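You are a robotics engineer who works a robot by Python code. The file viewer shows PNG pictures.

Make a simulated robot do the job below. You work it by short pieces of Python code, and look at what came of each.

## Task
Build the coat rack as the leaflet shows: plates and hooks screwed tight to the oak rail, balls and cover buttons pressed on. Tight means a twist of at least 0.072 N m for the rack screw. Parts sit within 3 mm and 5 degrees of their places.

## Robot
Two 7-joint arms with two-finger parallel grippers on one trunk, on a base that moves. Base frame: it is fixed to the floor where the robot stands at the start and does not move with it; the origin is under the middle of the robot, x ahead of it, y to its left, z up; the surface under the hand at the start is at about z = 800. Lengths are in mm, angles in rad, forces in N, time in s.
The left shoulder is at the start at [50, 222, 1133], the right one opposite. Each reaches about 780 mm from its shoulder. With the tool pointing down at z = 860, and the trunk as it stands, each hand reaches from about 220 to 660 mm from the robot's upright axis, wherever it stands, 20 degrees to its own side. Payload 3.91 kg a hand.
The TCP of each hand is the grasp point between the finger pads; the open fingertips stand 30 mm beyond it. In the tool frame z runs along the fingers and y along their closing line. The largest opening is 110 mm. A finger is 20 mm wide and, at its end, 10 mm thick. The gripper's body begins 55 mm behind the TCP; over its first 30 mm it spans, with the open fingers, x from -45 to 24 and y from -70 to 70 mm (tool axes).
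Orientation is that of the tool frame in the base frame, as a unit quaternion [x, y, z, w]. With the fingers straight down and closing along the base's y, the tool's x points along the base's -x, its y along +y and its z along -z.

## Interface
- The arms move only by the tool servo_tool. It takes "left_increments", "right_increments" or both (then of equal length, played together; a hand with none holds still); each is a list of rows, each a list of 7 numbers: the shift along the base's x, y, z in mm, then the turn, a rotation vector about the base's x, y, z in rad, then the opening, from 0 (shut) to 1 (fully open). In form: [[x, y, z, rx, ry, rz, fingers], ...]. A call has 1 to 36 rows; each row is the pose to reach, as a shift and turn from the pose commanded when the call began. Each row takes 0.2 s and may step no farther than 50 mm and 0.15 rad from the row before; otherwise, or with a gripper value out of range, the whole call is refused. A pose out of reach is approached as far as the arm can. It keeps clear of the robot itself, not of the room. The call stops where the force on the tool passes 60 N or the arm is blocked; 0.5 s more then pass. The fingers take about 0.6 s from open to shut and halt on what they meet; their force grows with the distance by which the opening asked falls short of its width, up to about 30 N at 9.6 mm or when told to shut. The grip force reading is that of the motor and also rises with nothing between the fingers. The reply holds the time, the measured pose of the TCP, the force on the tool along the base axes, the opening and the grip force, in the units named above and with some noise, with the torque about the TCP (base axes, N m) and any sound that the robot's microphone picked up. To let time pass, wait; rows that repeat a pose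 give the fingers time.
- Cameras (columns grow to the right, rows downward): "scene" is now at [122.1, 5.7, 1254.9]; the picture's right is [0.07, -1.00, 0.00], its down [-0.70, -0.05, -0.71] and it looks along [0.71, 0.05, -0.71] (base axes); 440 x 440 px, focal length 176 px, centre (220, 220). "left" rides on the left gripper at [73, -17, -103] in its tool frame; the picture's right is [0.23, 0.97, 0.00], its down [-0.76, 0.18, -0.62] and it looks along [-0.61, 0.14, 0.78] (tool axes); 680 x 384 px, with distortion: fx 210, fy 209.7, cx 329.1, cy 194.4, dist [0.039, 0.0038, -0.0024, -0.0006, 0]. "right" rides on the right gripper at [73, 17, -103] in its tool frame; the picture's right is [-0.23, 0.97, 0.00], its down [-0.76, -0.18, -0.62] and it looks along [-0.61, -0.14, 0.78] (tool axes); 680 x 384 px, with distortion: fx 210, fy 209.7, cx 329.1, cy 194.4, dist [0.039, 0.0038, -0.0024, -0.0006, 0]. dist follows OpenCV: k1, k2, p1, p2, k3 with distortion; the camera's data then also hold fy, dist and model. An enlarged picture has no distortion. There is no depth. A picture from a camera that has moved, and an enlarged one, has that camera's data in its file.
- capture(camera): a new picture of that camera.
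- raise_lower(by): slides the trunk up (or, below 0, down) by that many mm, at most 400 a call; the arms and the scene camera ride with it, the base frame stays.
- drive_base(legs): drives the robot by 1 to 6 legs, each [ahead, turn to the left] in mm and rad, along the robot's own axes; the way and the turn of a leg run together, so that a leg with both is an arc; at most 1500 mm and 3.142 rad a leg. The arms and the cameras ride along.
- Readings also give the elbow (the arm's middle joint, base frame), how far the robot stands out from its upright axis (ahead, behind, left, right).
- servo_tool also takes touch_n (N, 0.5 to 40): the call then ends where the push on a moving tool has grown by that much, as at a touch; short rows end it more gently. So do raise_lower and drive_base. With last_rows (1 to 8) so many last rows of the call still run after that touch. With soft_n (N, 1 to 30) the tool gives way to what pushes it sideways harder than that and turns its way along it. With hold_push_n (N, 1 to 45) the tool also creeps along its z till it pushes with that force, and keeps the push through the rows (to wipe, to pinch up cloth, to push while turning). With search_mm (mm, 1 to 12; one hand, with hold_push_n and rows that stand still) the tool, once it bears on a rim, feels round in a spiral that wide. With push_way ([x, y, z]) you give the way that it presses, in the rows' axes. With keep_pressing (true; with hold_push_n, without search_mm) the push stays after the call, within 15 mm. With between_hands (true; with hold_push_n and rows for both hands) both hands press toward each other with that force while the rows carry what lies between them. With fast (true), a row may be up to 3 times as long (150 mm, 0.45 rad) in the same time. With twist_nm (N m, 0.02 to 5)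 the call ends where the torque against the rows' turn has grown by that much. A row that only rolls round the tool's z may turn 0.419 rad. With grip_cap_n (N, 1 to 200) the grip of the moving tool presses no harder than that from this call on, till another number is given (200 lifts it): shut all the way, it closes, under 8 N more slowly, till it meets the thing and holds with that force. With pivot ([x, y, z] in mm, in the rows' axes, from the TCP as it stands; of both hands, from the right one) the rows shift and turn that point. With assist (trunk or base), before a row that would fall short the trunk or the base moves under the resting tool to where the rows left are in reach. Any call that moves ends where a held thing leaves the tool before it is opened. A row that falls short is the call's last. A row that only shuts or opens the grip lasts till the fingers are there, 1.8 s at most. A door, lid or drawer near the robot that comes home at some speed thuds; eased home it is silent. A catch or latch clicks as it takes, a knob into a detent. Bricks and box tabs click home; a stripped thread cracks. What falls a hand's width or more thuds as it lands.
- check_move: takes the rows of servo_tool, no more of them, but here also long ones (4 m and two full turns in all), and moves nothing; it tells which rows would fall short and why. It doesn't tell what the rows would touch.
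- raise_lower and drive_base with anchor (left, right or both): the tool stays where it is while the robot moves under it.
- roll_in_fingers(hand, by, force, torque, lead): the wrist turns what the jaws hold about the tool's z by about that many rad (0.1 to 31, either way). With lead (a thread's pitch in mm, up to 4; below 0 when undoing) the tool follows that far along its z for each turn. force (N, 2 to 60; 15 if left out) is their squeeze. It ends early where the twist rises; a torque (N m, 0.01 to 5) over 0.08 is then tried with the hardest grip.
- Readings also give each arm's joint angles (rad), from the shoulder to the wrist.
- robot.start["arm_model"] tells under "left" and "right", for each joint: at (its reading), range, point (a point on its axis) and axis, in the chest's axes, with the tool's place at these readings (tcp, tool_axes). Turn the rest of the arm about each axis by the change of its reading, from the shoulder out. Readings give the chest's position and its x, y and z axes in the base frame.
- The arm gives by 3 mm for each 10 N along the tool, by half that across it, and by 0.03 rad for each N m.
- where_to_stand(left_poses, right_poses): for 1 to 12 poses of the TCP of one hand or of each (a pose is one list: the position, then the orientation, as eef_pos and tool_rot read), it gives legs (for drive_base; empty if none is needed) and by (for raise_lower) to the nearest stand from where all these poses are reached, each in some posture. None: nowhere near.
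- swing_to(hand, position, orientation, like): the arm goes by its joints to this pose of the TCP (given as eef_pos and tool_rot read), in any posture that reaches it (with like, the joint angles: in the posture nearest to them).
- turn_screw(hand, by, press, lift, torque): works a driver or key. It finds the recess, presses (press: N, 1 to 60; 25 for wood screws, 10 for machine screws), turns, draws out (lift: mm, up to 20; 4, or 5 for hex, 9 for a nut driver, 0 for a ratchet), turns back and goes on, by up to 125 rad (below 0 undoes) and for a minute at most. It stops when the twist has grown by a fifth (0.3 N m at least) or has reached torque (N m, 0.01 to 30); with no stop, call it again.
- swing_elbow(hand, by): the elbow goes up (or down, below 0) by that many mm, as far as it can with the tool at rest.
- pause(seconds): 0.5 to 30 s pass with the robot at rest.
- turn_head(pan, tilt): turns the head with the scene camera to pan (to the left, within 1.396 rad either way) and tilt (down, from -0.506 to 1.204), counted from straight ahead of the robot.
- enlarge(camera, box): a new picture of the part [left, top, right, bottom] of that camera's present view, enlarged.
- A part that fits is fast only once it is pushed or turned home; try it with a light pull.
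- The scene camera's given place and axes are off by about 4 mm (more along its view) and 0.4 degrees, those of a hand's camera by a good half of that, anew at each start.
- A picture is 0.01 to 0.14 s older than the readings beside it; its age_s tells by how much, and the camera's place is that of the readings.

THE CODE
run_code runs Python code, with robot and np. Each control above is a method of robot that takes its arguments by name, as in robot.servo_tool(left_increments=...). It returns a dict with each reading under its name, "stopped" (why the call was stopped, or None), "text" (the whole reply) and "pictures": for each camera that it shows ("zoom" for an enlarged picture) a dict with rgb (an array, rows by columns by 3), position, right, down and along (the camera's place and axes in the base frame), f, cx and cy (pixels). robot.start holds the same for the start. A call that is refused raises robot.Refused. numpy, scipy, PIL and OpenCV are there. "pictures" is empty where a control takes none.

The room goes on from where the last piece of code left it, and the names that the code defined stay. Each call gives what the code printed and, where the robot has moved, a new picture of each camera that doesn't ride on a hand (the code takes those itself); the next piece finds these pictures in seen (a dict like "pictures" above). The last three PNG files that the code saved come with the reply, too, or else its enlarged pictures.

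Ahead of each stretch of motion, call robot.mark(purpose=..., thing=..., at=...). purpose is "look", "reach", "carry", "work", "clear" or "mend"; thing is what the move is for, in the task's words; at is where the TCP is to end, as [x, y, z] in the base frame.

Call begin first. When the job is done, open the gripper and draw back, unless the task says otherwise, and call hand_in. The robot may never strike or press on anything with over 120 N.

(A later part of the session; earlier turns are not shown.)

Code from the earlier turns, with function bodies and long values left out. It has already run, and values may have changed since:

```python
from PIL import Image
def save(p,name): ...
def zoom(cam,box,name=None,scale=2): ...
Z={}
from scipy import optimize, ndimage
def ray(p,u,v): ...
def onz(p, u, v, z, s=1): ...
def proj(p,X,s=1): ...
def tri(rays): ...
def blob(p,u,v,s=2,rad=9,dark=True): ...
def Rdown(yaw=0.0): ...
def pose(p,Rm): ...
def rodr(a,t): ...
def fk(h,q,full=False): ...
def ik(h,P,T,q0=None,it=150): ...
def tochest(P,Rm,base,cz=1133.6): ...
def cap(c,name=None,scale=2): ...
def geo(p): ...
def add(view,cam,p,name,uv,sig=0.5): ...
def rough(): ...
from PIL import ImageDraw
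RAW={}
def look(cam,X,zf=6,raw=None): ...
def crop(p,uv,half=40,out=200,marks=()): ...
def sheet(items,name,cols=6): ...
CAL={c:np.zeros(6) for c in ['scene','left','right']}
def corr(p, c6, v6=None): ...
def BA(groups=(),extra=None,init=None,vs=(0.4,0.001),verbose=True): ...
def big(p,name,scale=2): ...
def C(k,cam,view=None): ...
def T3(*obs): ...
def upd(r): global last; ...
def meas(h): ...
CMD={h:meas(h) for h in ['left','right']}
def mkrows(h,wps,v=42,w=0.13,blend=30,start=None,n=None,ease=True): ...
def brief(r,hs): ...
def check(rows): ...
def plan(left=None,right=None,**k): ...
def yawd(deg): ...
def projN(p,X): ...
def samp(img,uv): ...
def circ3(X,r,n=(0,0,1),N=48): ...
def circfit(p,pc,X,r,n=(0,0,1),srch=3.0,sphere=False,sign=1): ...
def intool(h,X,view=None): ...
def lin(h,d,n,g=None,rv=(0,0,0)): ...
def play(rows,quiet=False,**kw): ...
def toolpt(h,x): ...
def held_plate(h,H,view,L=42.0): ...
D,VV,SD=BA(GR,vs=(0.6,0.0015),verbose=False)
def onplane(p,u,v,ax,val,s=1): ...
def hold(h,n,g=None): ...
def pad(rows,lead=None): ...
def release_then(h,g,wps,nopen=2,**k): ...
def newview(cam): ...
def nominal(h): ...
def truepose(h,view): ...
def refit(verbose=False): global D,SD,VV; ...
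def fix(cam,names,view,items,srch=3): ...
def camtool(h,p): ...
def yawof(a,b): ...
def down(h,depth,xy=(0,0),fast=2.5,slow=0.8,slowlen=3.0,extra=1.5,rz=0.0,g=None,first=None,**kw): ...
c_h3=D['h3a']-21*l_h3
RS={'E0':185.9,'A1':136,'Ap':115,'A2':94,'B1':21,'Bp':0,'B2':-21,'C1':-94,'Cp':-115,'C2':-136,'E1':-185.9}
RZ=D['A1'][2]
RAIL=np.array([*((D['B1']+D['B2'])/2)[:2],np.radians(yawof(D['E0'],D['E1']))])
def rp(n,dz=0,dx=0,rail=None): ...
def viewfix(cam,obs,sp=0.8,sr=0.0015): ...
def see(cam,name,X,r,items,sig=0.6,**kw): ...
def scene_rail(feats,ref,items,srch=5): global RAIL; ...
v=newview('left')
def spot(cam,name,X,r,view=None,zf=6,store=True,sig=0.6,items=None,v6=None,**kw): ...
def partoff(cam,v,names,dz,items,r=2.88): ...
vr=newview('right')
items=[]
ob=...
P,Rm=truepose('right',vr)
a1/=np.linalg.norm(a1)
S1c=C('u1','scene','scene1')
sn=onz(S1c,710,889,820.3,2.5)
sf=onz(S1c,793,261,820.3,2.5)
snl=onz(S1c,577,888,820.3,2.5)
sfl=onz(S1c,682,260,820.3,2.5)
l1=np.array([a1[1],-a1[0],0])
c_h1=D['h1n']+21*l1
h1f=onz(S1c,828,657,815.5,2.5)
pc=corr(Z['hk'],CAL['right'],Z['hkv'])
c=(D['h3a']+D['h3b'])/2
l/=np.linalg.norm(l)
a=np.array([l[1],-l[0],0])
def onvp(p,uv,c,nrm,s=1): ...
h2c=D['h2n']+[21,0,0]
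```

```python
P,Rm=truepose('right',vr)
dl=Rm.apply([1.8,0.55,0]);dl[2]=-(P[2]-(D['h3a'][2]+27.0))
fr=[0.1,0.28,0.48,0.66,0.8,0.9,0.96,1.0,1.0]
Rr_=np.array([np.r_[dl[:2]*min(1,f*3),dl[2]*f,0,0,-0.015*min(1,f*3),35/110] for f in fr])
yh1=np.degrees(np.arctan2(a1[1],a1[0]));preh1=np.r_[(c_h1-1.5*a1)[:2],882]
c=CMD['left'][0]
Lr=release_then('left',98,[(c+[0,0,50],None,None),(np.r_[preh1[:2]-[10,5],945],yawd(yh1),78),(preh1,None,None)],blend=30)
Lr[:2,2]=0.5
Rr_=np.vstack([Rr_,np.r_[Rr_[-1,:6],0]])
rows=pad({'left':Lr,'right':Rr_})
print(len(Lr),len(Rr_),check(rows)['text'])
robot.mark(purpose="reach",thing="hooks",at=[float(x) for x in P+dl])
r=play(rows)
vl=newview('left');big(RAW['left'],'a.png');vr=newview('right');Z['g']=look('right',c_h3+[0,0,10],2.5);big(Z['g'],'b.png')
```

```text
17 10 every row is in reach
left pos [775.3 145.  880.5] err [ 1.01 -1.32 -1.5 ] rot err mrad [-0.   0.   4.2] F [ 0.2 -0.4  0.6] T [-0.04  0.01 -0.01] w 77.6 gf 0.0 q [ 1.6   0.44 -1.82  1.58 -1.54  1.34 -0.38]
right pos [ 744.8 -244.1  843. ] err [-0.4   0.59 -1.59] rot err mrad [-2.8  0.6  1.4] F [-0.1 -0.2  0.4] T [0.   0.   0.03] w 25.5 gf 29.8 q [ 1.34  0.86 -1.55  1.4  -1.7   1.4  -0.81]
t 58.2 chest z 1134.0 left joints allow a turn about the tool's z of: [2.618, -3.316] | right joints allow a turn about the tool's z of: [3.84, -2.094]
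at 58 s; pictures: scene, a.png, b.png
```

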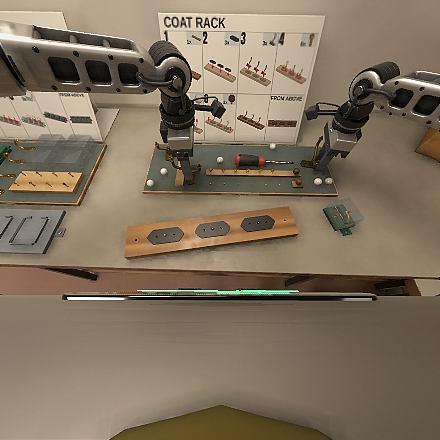

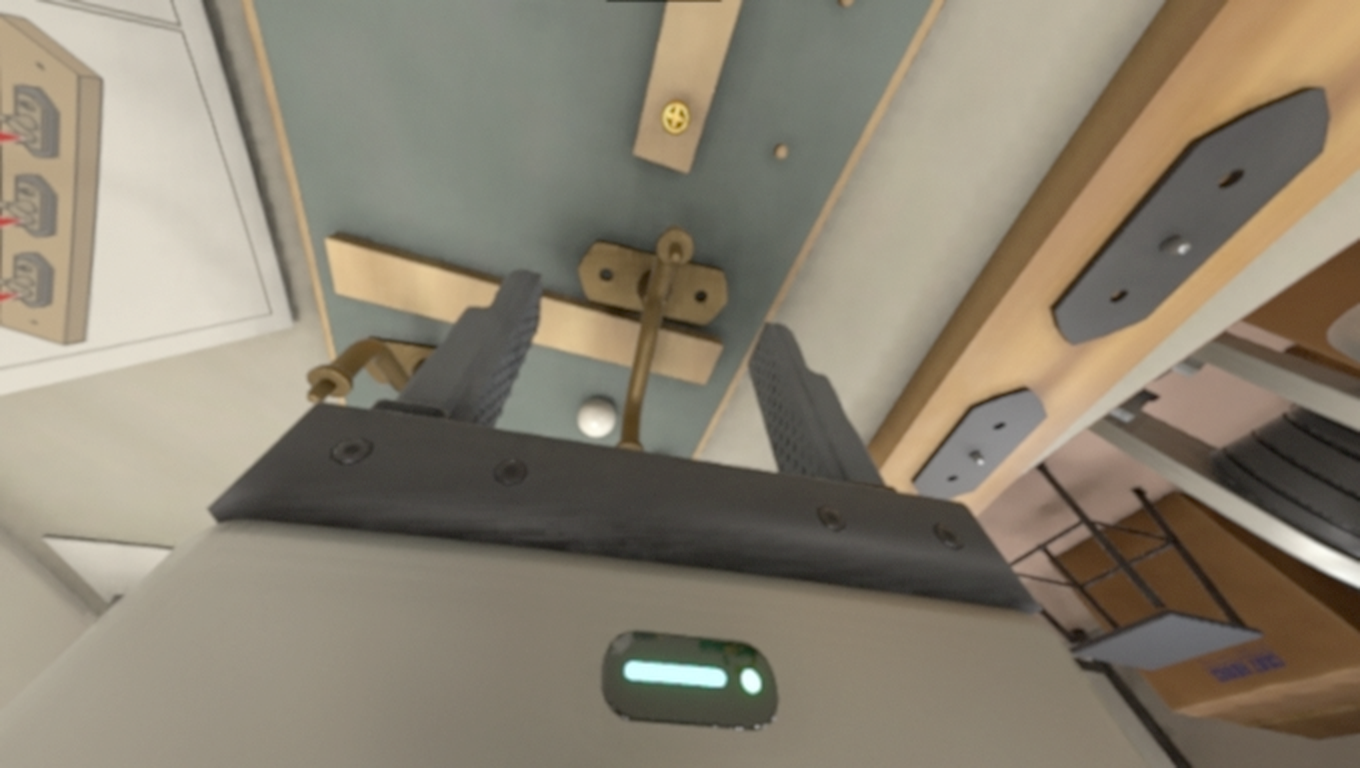

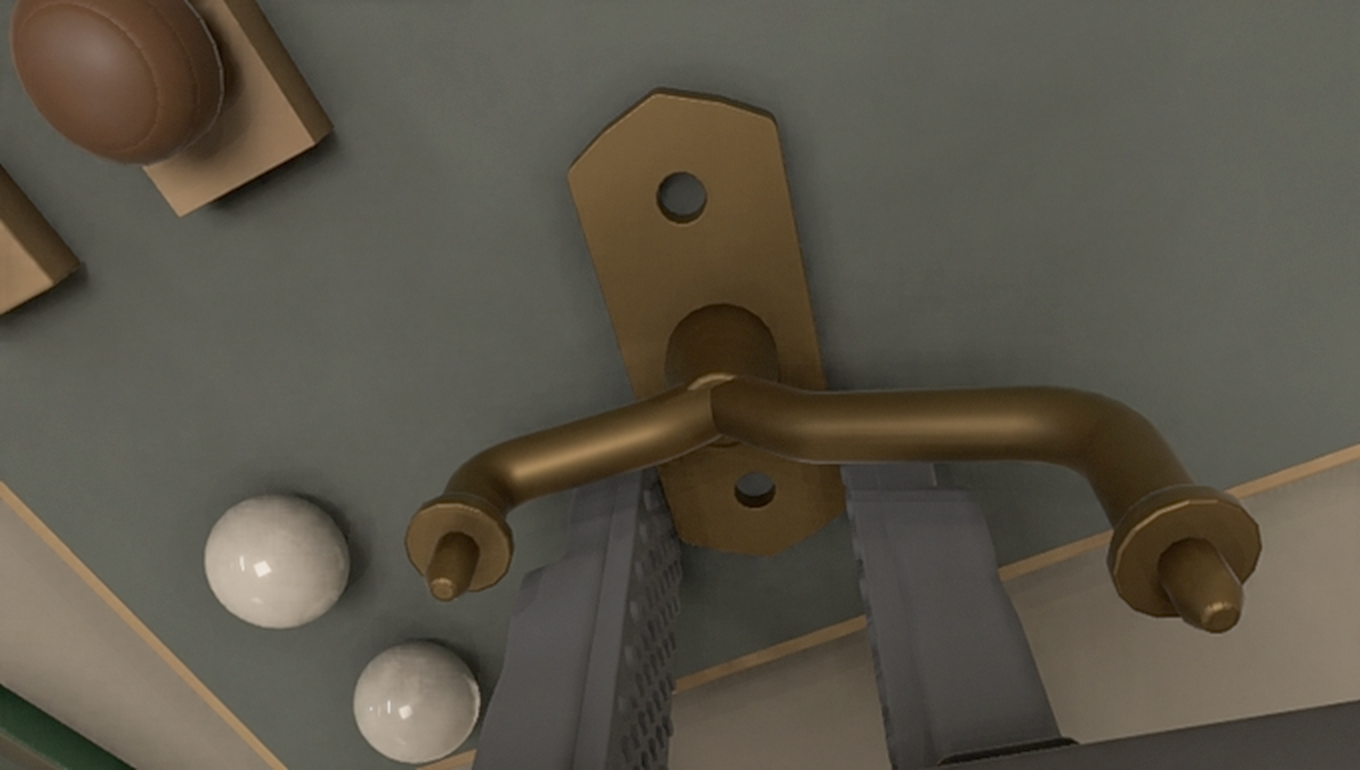

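```python
items=[]
vs_=scene_rail([('E0',0,2.49,1),('E1',0,2.49,1)],['b1','b2','b5','b6'],items,srch=7)
off=partoff('scene',vs_,['A1','A2','B1','B2','C1','C2'],4,items)
POFF=dict(zip(['A1','A2','B1','B2','C1','C2'],off))
# hook in the right hand
def held_holes(h,pred,items,L=42.0,r=2.95):
    """two holes of a held part, predicted in the tool frame -> tool-frame positions (level in the tool)"""
    rs=[]
    for i,x in enumerate(pred):
        raw=camtool(h,RAW[h]);p=look(h,x,6,raw=raw);pc=camtool(h,p)
        uv,k,e,pts,c0,rp_=circfit(p,pc,np.array(x,float),r,sign=0,srch=1.6)
        im=crop(p,uv,rp_*2.2+6,220,[(c0,'red'),(uv,'lime')]);d=ImageDraw.Draw(im);hf=rp_*2.2+6
        for q in pts:d.point(list((q-uv+hf)*110/hf),fill='cyan')
        items.append((im,f'held {i} r={k*r:.2f} e={e:.2f}'));rs.append(ray(pc,*uv))
    f=lambda z:[o+d*(z-o[2])/d[2] for o,d in rs]
    z=optimize.brentq(lambda z:np.linalg.norm(f(z)[0]-f(z)[1])-L,-20,80)
    return np.array(f(z))
hh=held_holes('right',[[41,0,27],[-1,0,27]],items);print('held',hh)
D['h1f']=c_h1+21*l1
ob=[see('left',n,D[n],2.95,items) for n in ['h1n','h1f']]+[see('left','b2',D['b2'],9.9,items,zf=4,sphere=True,sign=-1)]
VV[vl]=viewfix('left',ob);P,Rm=truepose('left',vl)
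print(P,[Rm.inv().apply(onz(corr(o[0],CAL['left'],VV[vl]),*o[1],D['h1n'][2])-P) for o in ob[:2]])
sheet(items,'a.png',6)
```

```text
viewfix scene [-0.03 -0.2   0.16] [ 0.33 -0.11 -0.2 ] res [ 0.2  0.1 -0.1 -0.1 -0.1  0.1 -0.  -0.1]
rail moved [-0.   -0.01 -0.  ] now [586.28 111.87  -2.2 ] res [-0.01 -0.13  0.01  0.13]
A1 offset [ 0.08 -0.27]
A2 offset [ 0.08 -0.31]
B1 offset [ 0.07 -0.07]
B2 offset [ 0.11 -0.12]
C1 offset [0.34 0.18]
C2 offset [0.69 0.14]
held [[41.73 -0.13 27.2 ]
 [-0.27  0.01 27.2 ]]
viewfix left [0.75 0.27 0.74] [0.18 0.18 0.02] res [ 0.4 -1.1  0.2  1.8 -1.1 -0.8]
[774.98 145.88 881.17] [array([-2.17, 21.82, 65.65]), array([ -1.66, -20.21,  65.71])]
at 58 s; pictures: a.png
```

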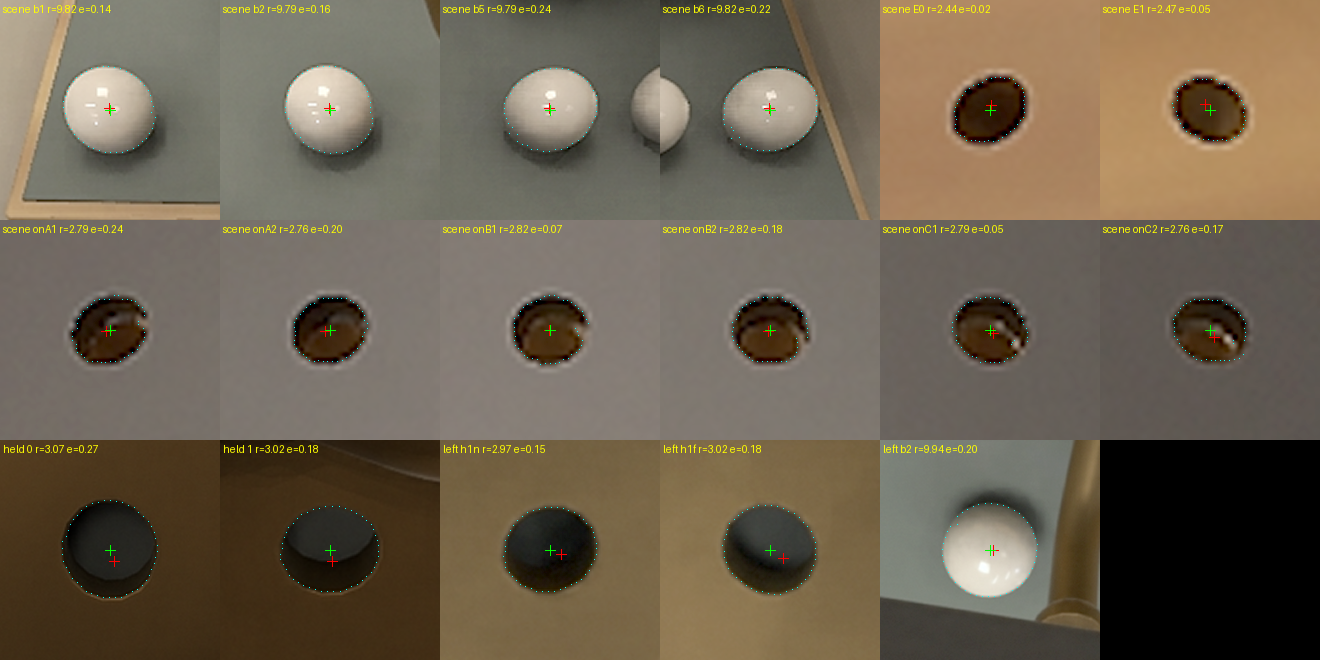

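```python
P,Rm=truepose('left',vl)
dl=Rm.apply([-0.4,0.8,0]);dl[2]=-38.6
fr=[0.1,0.28,0.48,0.66,0.8,0.9,0.96,1.0,1.0]
Lr=np.array([np.r_[dl[:2]*min(1,f*3),dl[2]*f,0,0,-0.012*min(1,f*3),75/110] for f in fr]);Lr=np.vstack([Lr,np.r_[Lr[-1,:6],0]])
c=CMD['right'][0];tgt=rp(-115-20.73,17+27.2+1.5)
Rr_=mkrows('right',[(c+[0,0,60],None,None),(tgt+[18,-20,35],Rdown(RAIL[2]-np.pi/2),None),(tgt,None,None)],blend=30,v=36)
rows=pad({'left':Lr,'right':Rr_})
print(len(Lr),len(Rr_),check(rows)['text'])
robot.mark(purpose="carry",thing="first hook",at=[float(x) for x in tgt])
r=play(rows)
vr=newview('right');big(RAW['right'],'a.png');vl=newview('left');Z['g']=look('left',c_h1+[0,0,10],2.5);big(Z['g'],'b.png')
```

```text
10 11 every row is in reach
left pos [773.1 146.9 842.4] err [-0.45  0.08 -1.  ] rot err mrad [ 1.1 -4.3  6.2] F [ 0.2 -0.7 -0.5] T [-0.04 -0.03 -0.01] w 64.4 gf 29.8 q [ 1.56  0.42 -1.88  1.56 -1.58  1.25 -0.38]
right pos [579.9 -22.6 864.7] err [-1.17  1.16 -0.61] rot err mrad [1.5 4.2 1.6] F [ 0.   0.7 -1. ] T [-0.02  0.    0.02] w 25.5 gf 30.4 q [ 1.35  0.72 -1.65  2.26 -1.84  1.5  -0.16]
t 61.0 chest z 1132.6 left joints allow a turn about the tool's z of: [2.618, -3.316] | right joints allow a turn about the tool's z of: [3.316, -2.793]
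at 61 s; pictures: scene, a.png, b.png
```

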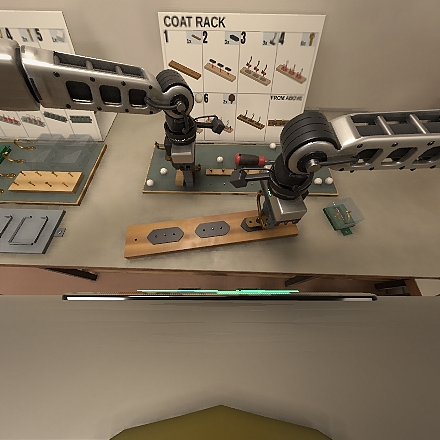

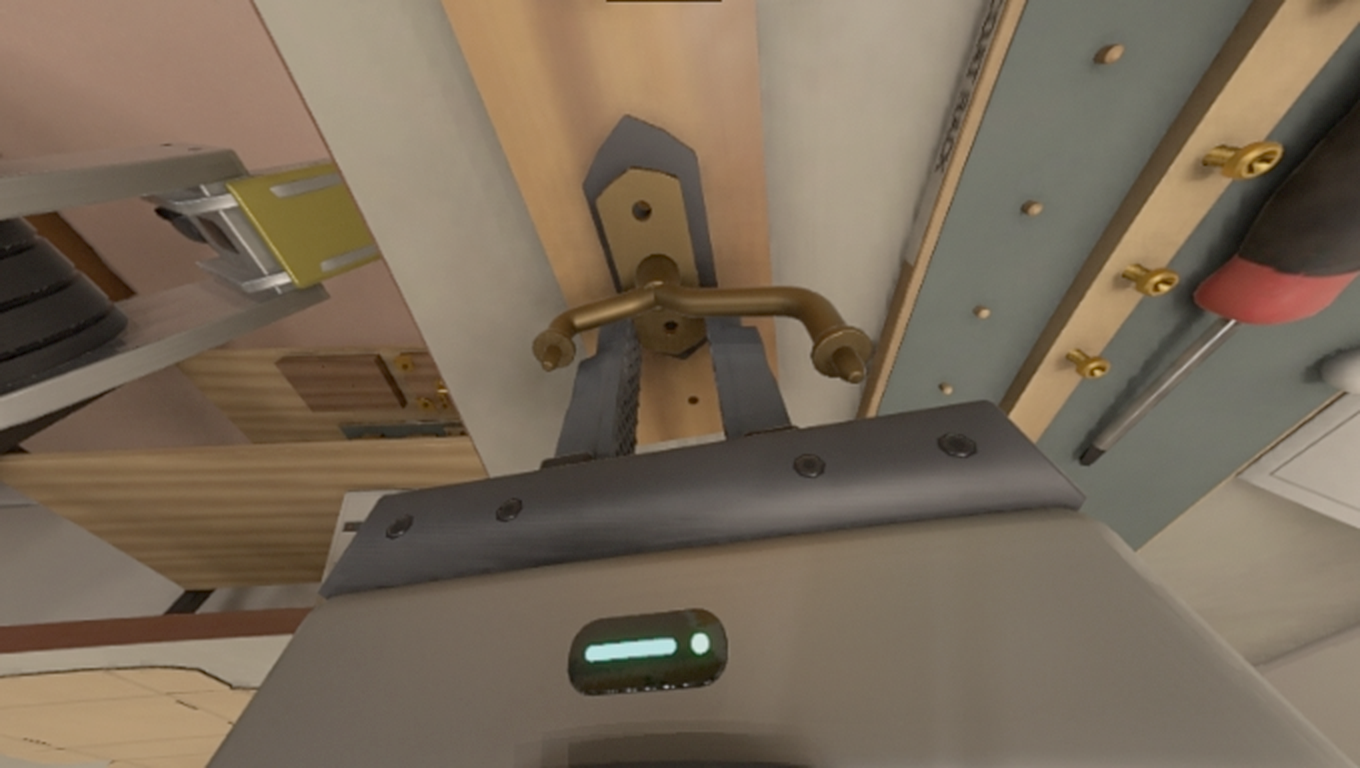

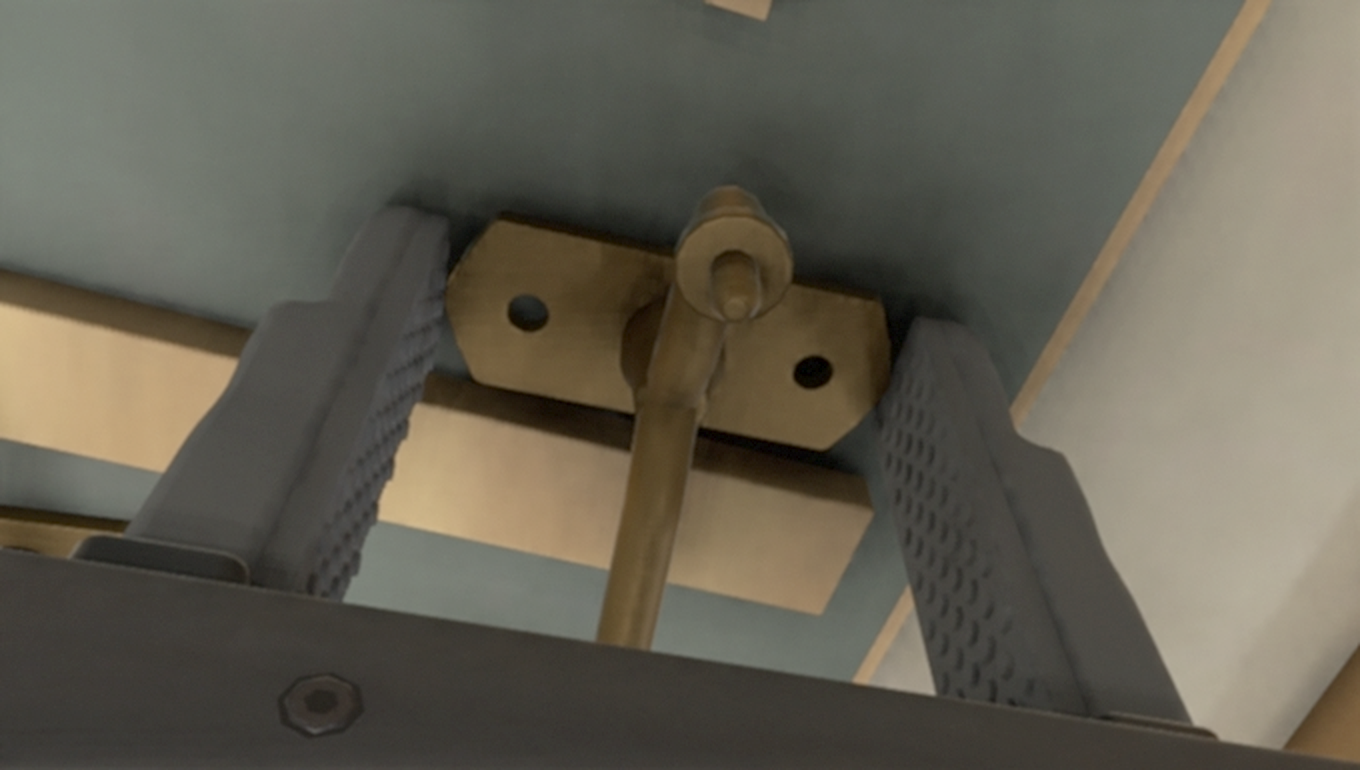

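```python
PLO=[(44.35,0),(38.6,9.6),(29.8,18.8),(-29.8,18.8),(-38.6,9.6),(-44.35,0),(-38.6,-9.6),(-29.8,-18.8),(29.8,-18.8),(38.6,-9.6)]
def platept(st,s,a,dz=4):
    o1,o2=POFF[st+'1'],POFF[st+'2'];f=s/42
    return rp(RS[st+'p']+s,dz,a)+np.r_[((o1+o2)/2+f*(o1-o2))[:2],0]
def edgeobs(cam,p,v6,segs,rng=6,n=5,draw=None):
    pc=corr(p,CAL[cam],v6);img=np.sqrt(ndimage.gaussian_filter(np.asarray(p['rgb']).astype(float),(0.8,0.8,0)));out=[]
    for A,B in segs:
        for t in np.linspace(0.15,0.85,n):
            X=A+t*(B-A);q=projN(pc,[X,X+(B-A)*0.01]);tn=q[1]-q[0];tn/=np.linalg.norm(tn);nn=np.array([tn[1],-tn[0]])
            if not(8<q[0,0]<img.shape[1]-8 and 8<q[0,1]<img.shape[0]-8):continue
            tt=np.arange(-rng,rng+.01,.25);Q=q[0]+tt[:,None]*nn
            g=sum(np.linalg.norm(samp(img,Q+nn+k*tn)-samp(img,Q-nn+k*tn),axis=-1) for k in(-2,0,2))
            uv=Q[g.argmax()];out.append((p,uv,nn,X))
            if draw is not None:draw.append((q[0],uv))
    return out
def viewfix2(cam,obs,edges,sp=0.8,sr=0.0015,se=1.2):
    def res(v):
        a=[(projN(corr(p,CAL[cam],v),X)[0]-uv)/s for p,uv,X,s in obs]
        pcs={}
        b=[(projN(pcs.setdefault(id(p),None) or pcs.__setitem__(id(p),corr(p,CAL[cam],v)) or pcs[id(p)],X)[0]-uv)@nn/se for p,uv,nn,X in edges]
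        return np.r_[np.concatenate(a) if a else [],b,v[:3]/sp,v[3:]/sr]
    s=optimize.least_squares(res,np.zeros(6),x_scale=[1,1,1,.002,.002,.002],loss='soft_l1',f_scale=1.5)
    print('viewfix',cam,s.x[:3],s.x[3:]*1000,'res',res(s.x)[:-6].round(1))
    return s.x
def showedges(p,dr,name):
    big(p,name);im=Image.open(name);d=ImageDraw.Draw(im)
    for a,b in dr:
        d.ellipse([*(a*2-1.5),*(a*2+1.5)],fill='red');d.ellipse([*(b*2-1.5),*(b*2+1.5)],fill='lime')
    im.save(name)
items=[]
hh=held_holes('right',[[41.7,0,27.2],[-0.3,0,27.2]],items);print('held',hh)
ob=[see('right','E1',rp('E1'),2.52,items)]
v6=viewfix('right',ob)
p=look('right',rp(-100,4),4.5,raw=corr(RAW['right'],CAL['right'],v6));dr=[]
segs=[(platept('C',*PLO[i]),platept('C',*PLO[j])) for i,j in [(0,1),(1,2),(0,9),(9,8)]]+[(platept('C',29.8,18.8),platept('C',0,18.8))]
ed=edgeobs('right',p,v6,segs,rng=7,draw=dr);VV[vr]=viewfix2('right',ob,ed);showedges(p,dr,'b.png')
P,Rm=truepose('right',vr);hw=P+Rm.apply(hh);print(P,hw,'delta',rp('Cp')-hw.mean(0),yawof(hw[0],hw[1]),RAIL[2]*57.3)
sheet(items,'a.png')
```

```text
held [[41.85 -0.13 26.95]
 [-0.15  0.02 26.95]]
viewfix right [ 0.07  1.11 -0.03] [-0.65  0.05  0.05] res [0.  0.1]
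viewfix right [-0.18  1.4   1.01] [ 0.16  1.27 -2.07] res [ 0.8 -0.6 -1.  -1.1 -1.1 -1.2 -0.5 -0.9  0.1 -0.1 -0.4 -0.4 -0.6  0.7  0.7  0.6  0.7  0.6]
[580.79 -23.83 863.16] [[582.18  18.03 836.25]
 [580.72 -23.95 836.21]] delta [  0.42  -0.09 -16.62] -1.991161040267305 -2.199759844598911
at 61 s; pictures: b.png, a.png
```

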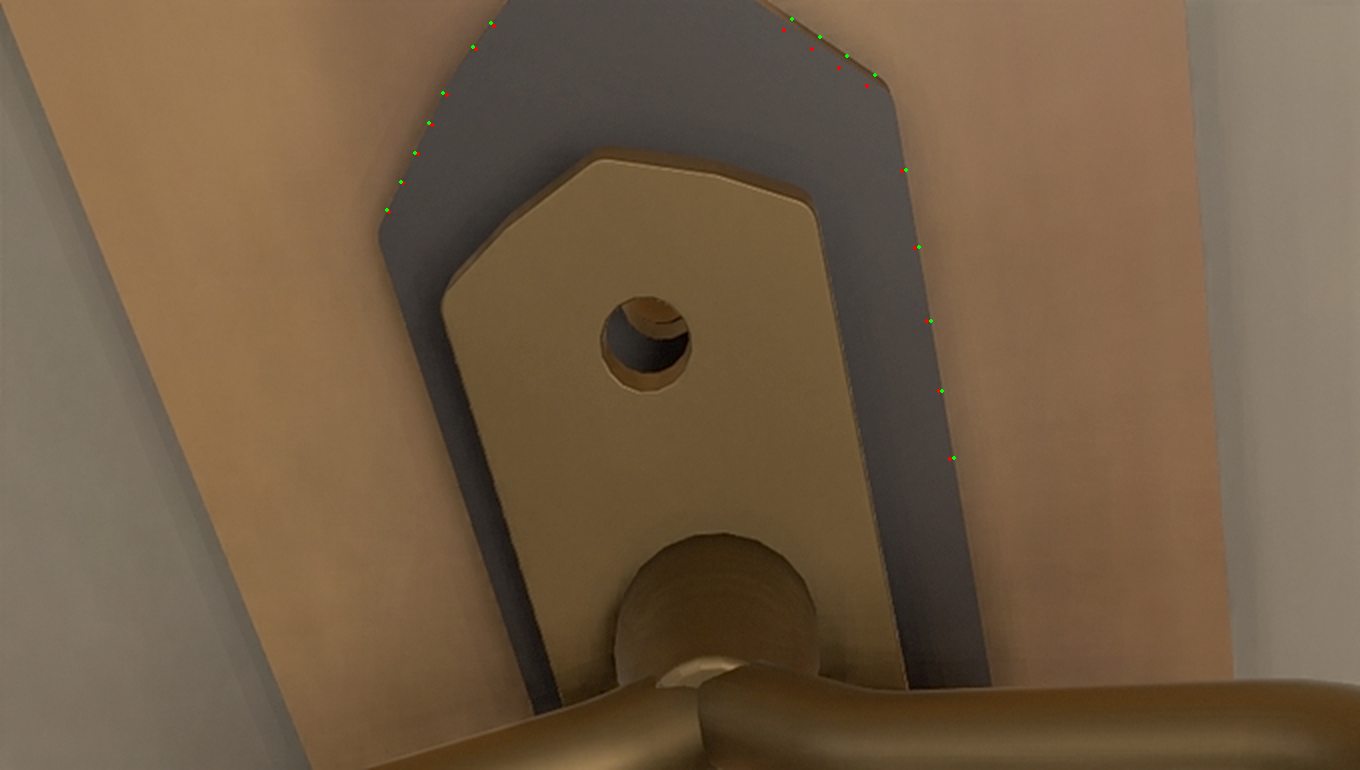

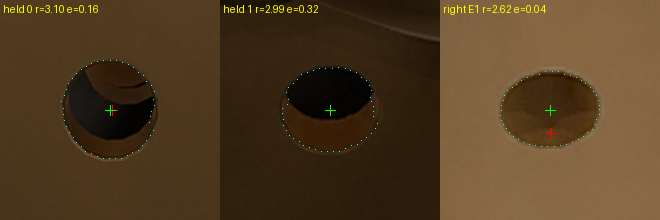

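```python
VV[vr]=v6;P,Rm=truepose('right',vr);hw=P+Rm.apply(hh);print('E1 only: delta',rp('Cp')-hw.mean(0),yawof(hw[0],hw[1]))
robot.mark(purpose="carry",thing="first hook",at=[581.2,-23.8,854.5])
r=down('right',9.0,xy=(0.4,0.15),first=[0.8,2.0],fast=1.4,slowlen=1.6,extra=0.1,rz=-0.002,touch_n=4)
vr=newview('right');items=[]
hh=held_holes('right',[[41.7,0,27.2],[-0.3,0,27.2]],items);print('held',hh)
ob=[see('right','E1',rp('E1'),2.52,items)];VV[vr]=viewfix('right',ob)
P,Rm=truepose('right',vr);hw=P+Rm.apply(hh);print(P,hw,'delta',rp('Cp')-hw.mean(0),yawof(hw[0],hw[1]),RAIL[2]*57.3)
Z['g']=look('right',rp(-110,8),3.5);big(Z['g'],'b.png');sheet(items,'a.png')
```

```text
E1 only: delta [  0.06  -0.79 -17.3 ] -2.1292988671455797
right pos [581.  -23.3 855.8] err [-0.47  0.31  0.29] rot err mrad [1.4 1.4 3.6] F [ 0.  -0.3  0.7] T [-0.04 -0.02  0.03] w 25.5 gf 30.1 q [ 1.33  0.72 -1.67  2.25 -1.87  1.49 -0.17]
t 63.0 chest z 1132.6 right joints allow a turn about the tool's z of: [3.316, -2.793]
went down 8.9 of 9.0
held [[41.78 -0.14 27.17]
 [-0.22 -0.01 27.17]]
viewfix right [-0.12 -0.88  0.05] [ 0.53 -0.09 -0.04] res [-0.  -0.1]
[581.37 -23.59 854.92] [[582.85  18.18 827.77]
 [581.28 -23.8  827.75]] delta [-0.2  -0.23 -8.15] -2.1364883234482694 -2.199759844598911
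at 63 s; pictures: scene, b.png, a.png
```

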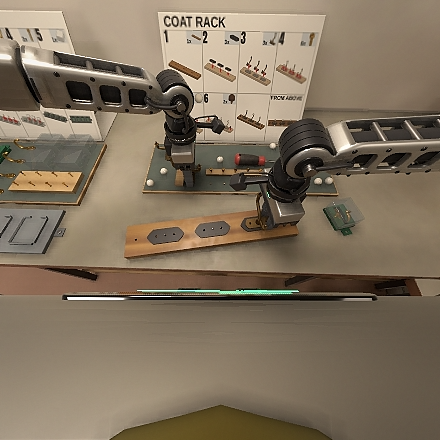

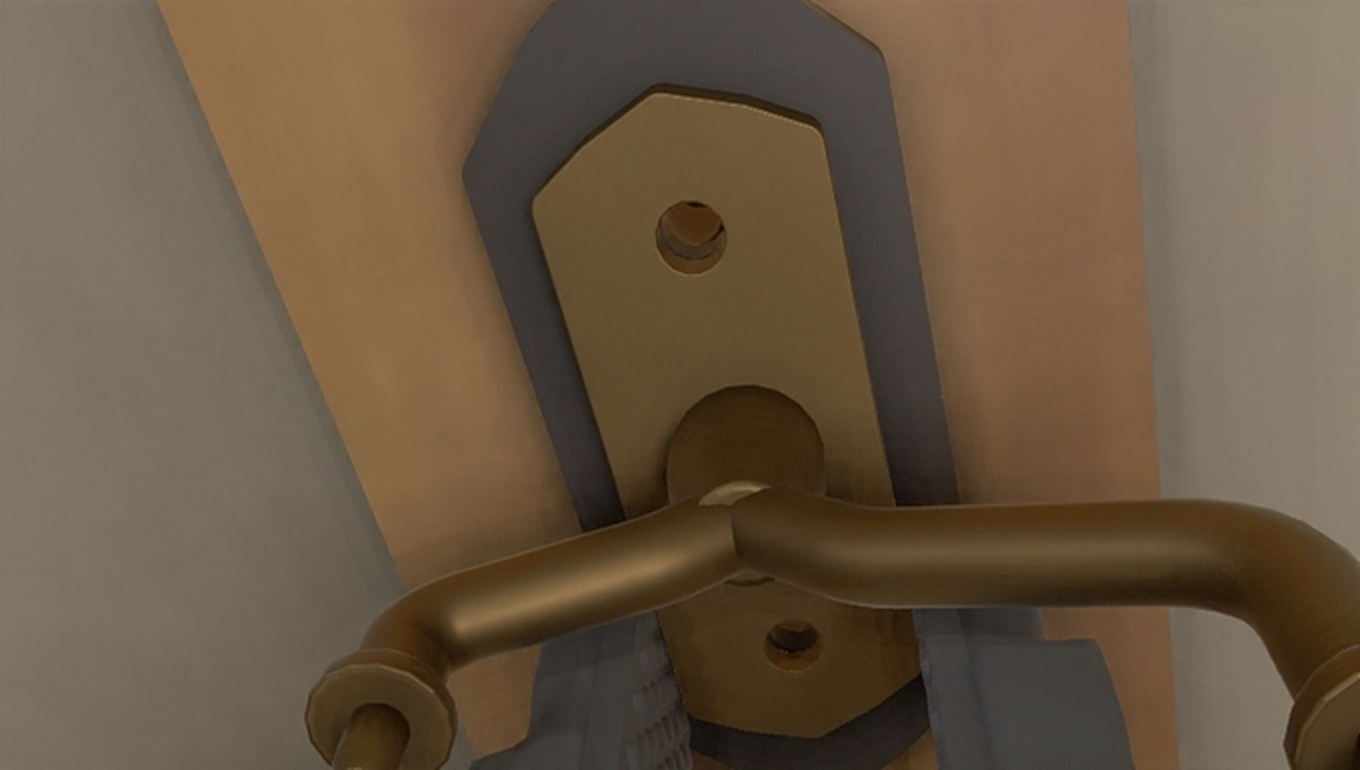

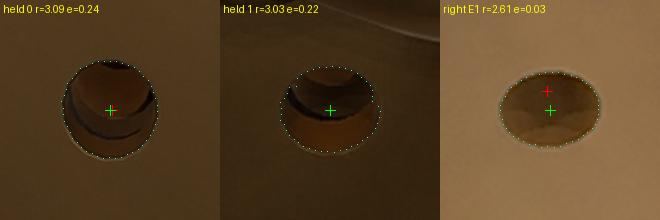

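```python
items=[]
hl=held_holes('left',[[-1.5,21,27],[-1.5,-21,27]],items);print('left held',hl)
c=CMD['right'][0];pre=np.r_[D['s6'][:2],880]
Rr_=release_then('right',34,[(c+[0,-14,22],None,None),(c+[10,-30,95],None,26),(pre+[-15,0,50],None,18),(pre,None,None)],blend=25,v=38)
Rr_[:2,2]=0.4
c=CMD['left'][0];Rt=Rdown(RAIL[2]);tgt=rp('Bp',17+1.5)-Rt.apply(hl.mean(0))
Lr=mkrows('left',[(c+[0,0,55],None,None),(tgt+[25,5,32],Rt,None),(tgt,None,None)],blend=25,v=32)
rows=pad({'left':Lr,'right':Rr_},{'left':2})
print(len(Lr),len(Rr_),check(rows)['text'])
robot.mark(purpose="carry",thing="second hook",at=[float(x) for x in tgt])
r=play(rows)
vl=newview('left');big(RAW['left'],'a.png');vr=newview('right');big(RAW['right'],'b.png')
```

```text
left held [[ -1.33  20.9   27.56]
 [ -0.98 -21.1   27.56]]
15 11 every row is in reach
left pos [584.1 112.8 864.9] err [-1.03  0.79 -0.77] rot err mrad [-0.  -2.   0.4] F [-0.4 -0.3 -0.6] T [ 0.02  0.03 -0.02] w 64.4 gf 30.4 q [ 1.59  0.29 -1.88  2.13 -1.71  1.3  -1.14]
right pos [735.8 -89.2 878.5] err [-2.04  1.58 -1.5 ] rot err mrad [-0.1 -2.8  3.6] F [0.4 0.2 0.1] T [-0.01  0.01 -0.02] w 17.6 gf 0.0 q [ 1.43  0.64 -1.59  1.64 -1.69  1.47 -0.71]
t 67.1 chest z 1133.1 left joints allow a turn about the tool's z of: [1.745, -4.189] | right joints allow a turn about the tool's z of: [3.665, -2.269]
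at 67 s; pictures: scene, a.png, b.png
```

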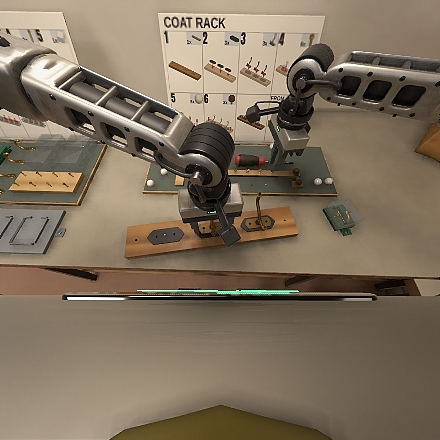

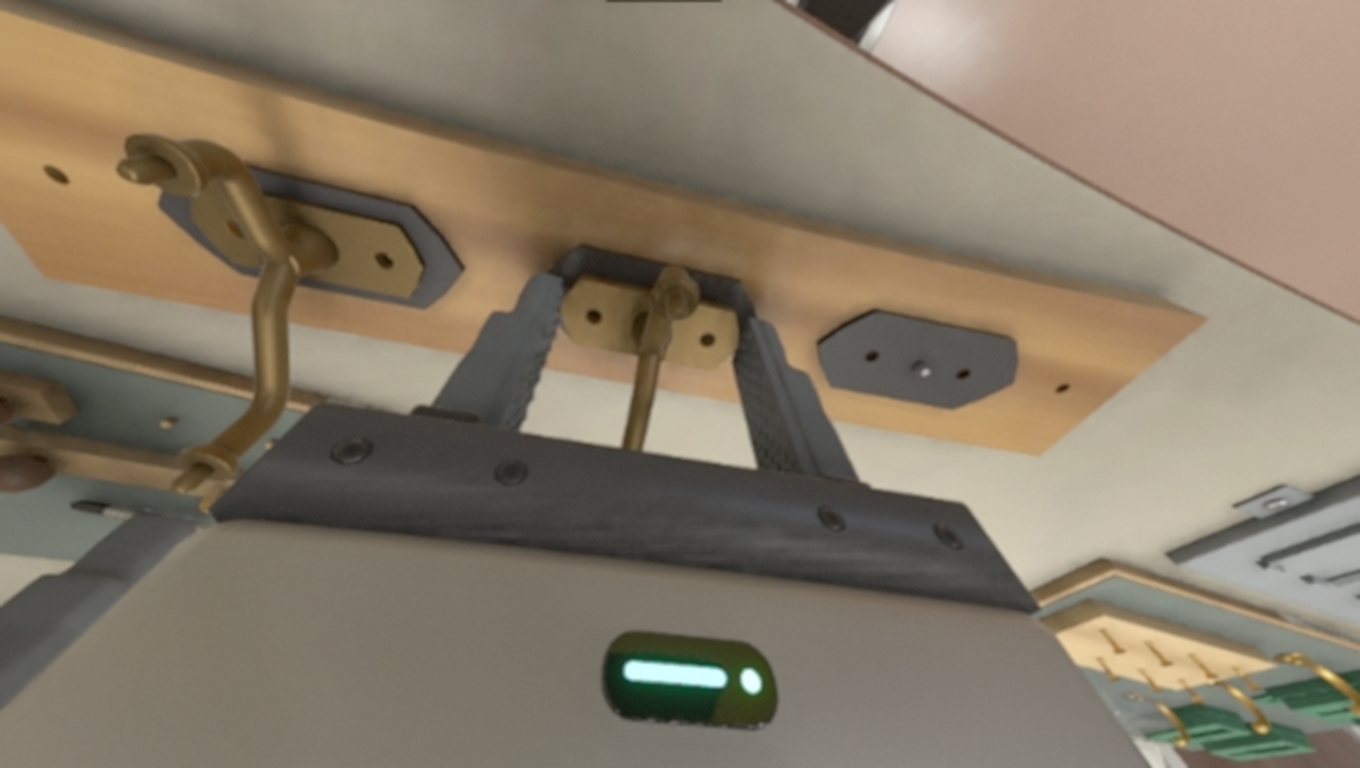

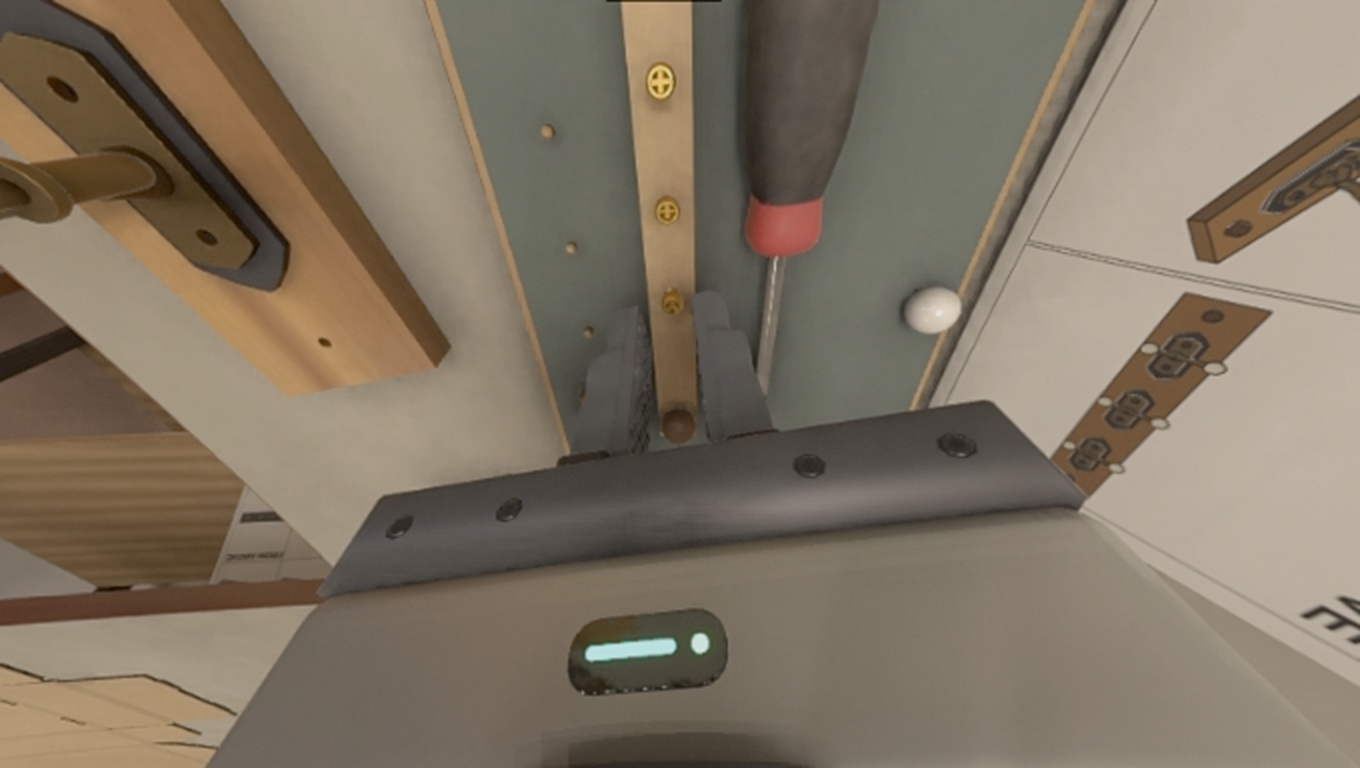

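```python
def toolcirc(h,x,r,items,name='',**kw):
    x=np.array(x,float);raw=camtool(h,RAW[h]);p=look(h,x,6,raw=raw);pc=camtool(h,p)
    uv,k,e,pts,c0,rp_=circfit(p,pc,x,r,**kw)
    im=crop(p,uv,rp_*2.2+6,220,[(c0,'red'),(uv,'lime')]);d=ImageDraw.Draw(im);hf=rp_*2.2+6
    for q in pts:d.point(list((q-uv+hf)*110/hf),fill='cyan')
    items.append((im,f'{name} r={k*r:.2f} e={e:.2f}'));return onz(pc,*uv,x[2]),k*r
items=[]
hl=held_holes('left',[[-1.2,21,27.5],[-1.2,-21,27.5]],items);print('left held',hl)
cS=hl.mean(0)+[30,0,-35.2];print('collar',cS,toolcirc('left',cS,6.0,items,'collar',sign=0,srch=2))
ob=[see('left',n,rp(n),2.52,items) for n in ['E0','E1']];VV[vl]=viewfix('left',ob)
partoff('left',vl,['A1','A2'],4,items);partoff('left',vl,['C1'],8,items,2.98)
P,Rm=truepose('left',vl);hw=P+Rm.apply(hl);print(P,hw,'delta',rp('Bp')-hw.mean(0),yawof(hw[0],hw[1]),RAIL[2]*57.3,(Rm*Rdown(RAIL[2]).inv()).as_rotvec()*1000)
sheet(items,'a.png',4)
```

```text
left held [[ -1.32  20.92  27.55]
 [ -1.05 -21.08  27.55]]
collar [28.81 -0.08 -7.65] (array([28.95, -0.26, -7.65]), np.float64(6.230986556932085))
viewfix left [-0.13 -0.06  1.1 ] [-0.09 -0.2   0.33] res [-0.1  0.   0.  -0. ]
A1 offset [ 0.08 -0.42]
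A2 offset [ 0.12 -0.5 ]
C1 offset [0.07 0.  ]
[584.48 111.69 865.21] [[586.6  132.56 837.67]
 [584.72  90.6  837.64]] delta [  0.62   0.29 -18.05] -2.5611049245538227 -2.199759844598911 [0.62 0.01 0.08]
at 67 s; pictures: a.png
```

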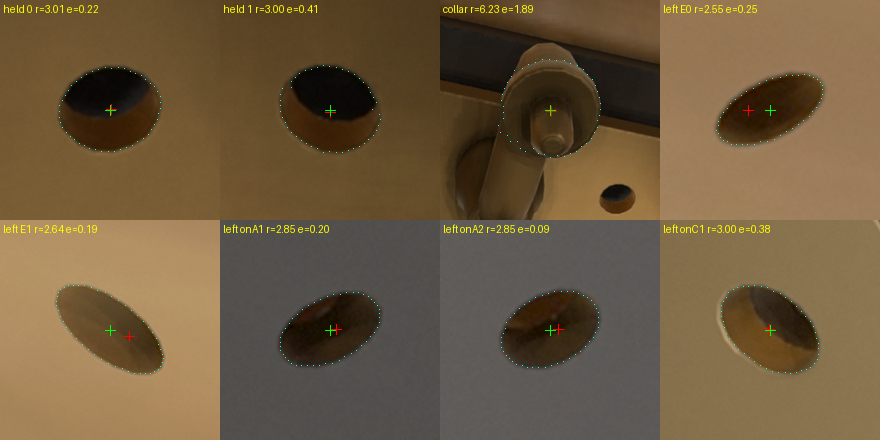

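```python
robot.mark(purpose="carry",thing="second hook",at=[585.1,112,855.2])
r=down('left',10.05,xy=(0.55,0.25),first=[0.8,2.2],fast=1.5,slowlen=1.6,extra=0.1,rz=0.005,touch_n=4)
vl=newview('left');items=[]
hl=held_holes('left',[[-1.2,21,27.5],[-1.2,-21,27.5]],items);print('left held',hl)
ob=[see('left',n,rp(n),2.52,items) for n in ['E0','E1']];VV[vl]=viewfix('left',ob)
P,Rm=truepose('left',vl);hw=P+Rm.apply(hl);print(P,hw,'delta',rp('Bp')-hw.mean(0),yawof(hw[0],hw[1]),RAIL[2]*57.3)
Z['g']=look('left',rp('Bp',8),3.5);big(Z['g'],'b.png');sheet(items,'a.png')
```

```text
left pos [585.  110.5 856.9] err [-0.68 -1.76 -0.  ] rot err mrad [-2.   0.   5.4] F [-1.1  1.2  0.3] T [ 0.   -0.01  0.02] w 64.4 gf 29.7 q [ 1.57  0.28 -1.9   2.11 -1.74  1.29 -1.13]
t 69.9 chest z 1133.1 left joints allow a turn about the tool's z of: [1.745, -4.363] | stopped in row 10 (left hand): the force on the tool changed by as much as was asked; the commanded pose now lies on the row's line, as far along as the tool got
went down 8.0 of 10.05
left held [[ -1.31  20.91  27.57]
 [ -1.05 -21.09  27.57]]
viewfix left [ 0.82 -0.22  0.24] [-0.11  0.77  1.07] res [ 0.   0.1  0.1 -0.1]
[585.15 111.41 855.36] [[587.08 132.25 827.77]
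 [585.64  90.28 827.8 ]] delta [-0.08  0.61 -8.18] -1.972140511502846 -2.199759844598911
at 70 s; pictures: scene, b.png, a.png
```

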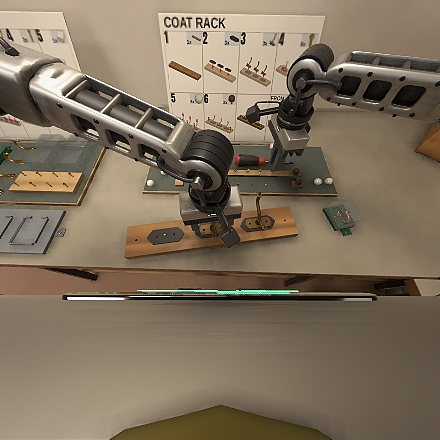

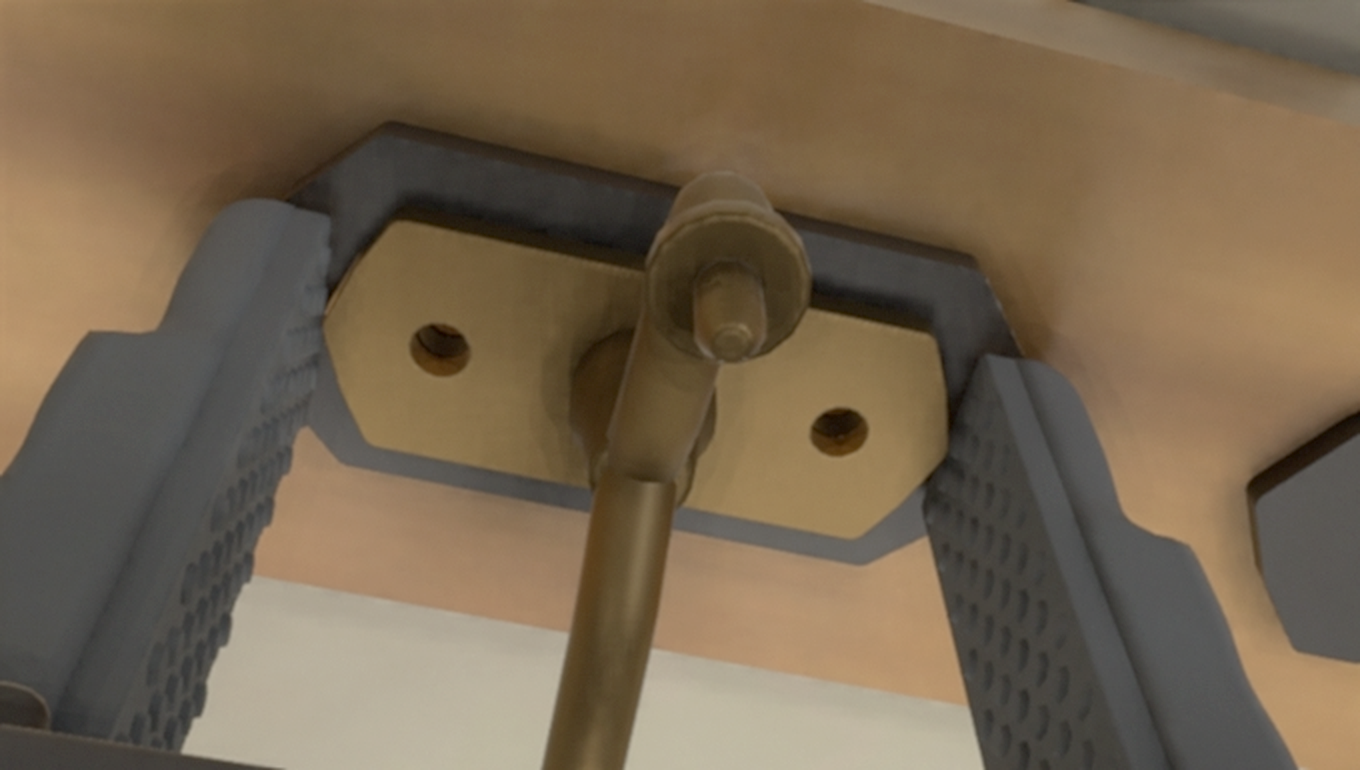

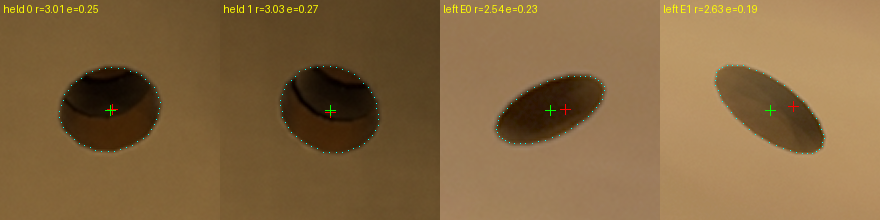

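```python
a2=np.radians(-4.7);l2=np.array([np.cos(a2),np.sin(a2),0]);c_h2=D['h2n']+21*l2
pre=np.r_[(c_h2+22*l2)[:2],884]
c=CMD['left'][0]+[0,0.5,0]
Lr=release_then('left',75,[(c+[0,0,85],None,None),(pre+[-10,0,65],Rdown(a2),38),(pre,None,None)],blend=30)
Lr[:2,1]=0.5;Lr[:2,2]=0.3;Lr=np.vstack([[0,0.5,0,0,0,0,0],Lr])
rows={'left':Lr};print(len(Lr),check(rows)['text'])
robot.mark(purpose="reach",thing="third hook",at=[float(x) for x in pre])
r=play(rows)
vl=newview('left');big(RAW['left'],'a.png')
items=[]
vs_=scene_rail([('E0',0,2.49,1),('E1',0,2.49,1)],['b1','b5','b6'],items,srch=7)
HOFF=dict(zip(['B1','B2','C1','C2'],partoff('scene',vs_,['B1','B2','C1','C2'],8,items,2.98)))
D['h2f']=c_h2+21*l2
ob=[see('left','h2n',D['h2n'],2.98,items)];VV[vl]=viewfix('left',ob);P,Rm=truepose('left',vl)
o2=see('left','h2f',D['h2f'],2.98,items,sign=0,v6=VV[vl])
hw=[onz(corr(o[0],CAL['left'],VV[vl]),*o[1],D['h1n'][2]) for o in [ob[0],o2]];print(P,hw,[Rm.inv().apply(x-P) for x in hw])
sheet(items,'b.png',6)
```

```text
16 every row is in reach
left pos [901.  201.1 883.5] err [-0.85 -0.4  -0.5 ] rot err mrad [-4.1 -1.8  2. ] F [ 0.3  0.2 -0.1] T [0.04 0.03 0.02] w 37.7 gf 0.1 q [ 1.54  0.38 -1.74  1.   -1.5   1.4  -2.42]
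t 73.9 chest z 1135.8 left joints allow a turn about the tool's z of: [0.524, -5.411]
viewfix scene [-0.06 -0.26  0.25] [ 0.36 -0.2  -0.07] res [ 0.1 -0.1 -0.2  0.2  0.1 -0.2]
rail moved [ 0.02 -0.02  0.  ] now [586.3  111.85  -2.2 ] res [-0.   -0.13  0.    0.13]
B1 offset [ 0.1 -0.1]
B2 offset [ 0.25 -0.14]
C1 offset [0.06 0.07]
C2 offset [0.21 0.06]
viewfix left [-0.49 -0.4  -0.18] [ 0.27 -0.26 -0.14] res [-0.1 -0. ]
[900.87 201.76 884.38] [array([859.  , 205.03, 815.49]), array([901.15, 201.6 , 815.49])] [array([42.11, -0.01, 68.83]), array([-0.18, -0.04, 68.89])]
at 74 s; pictures: scene, a.png, b.png
```

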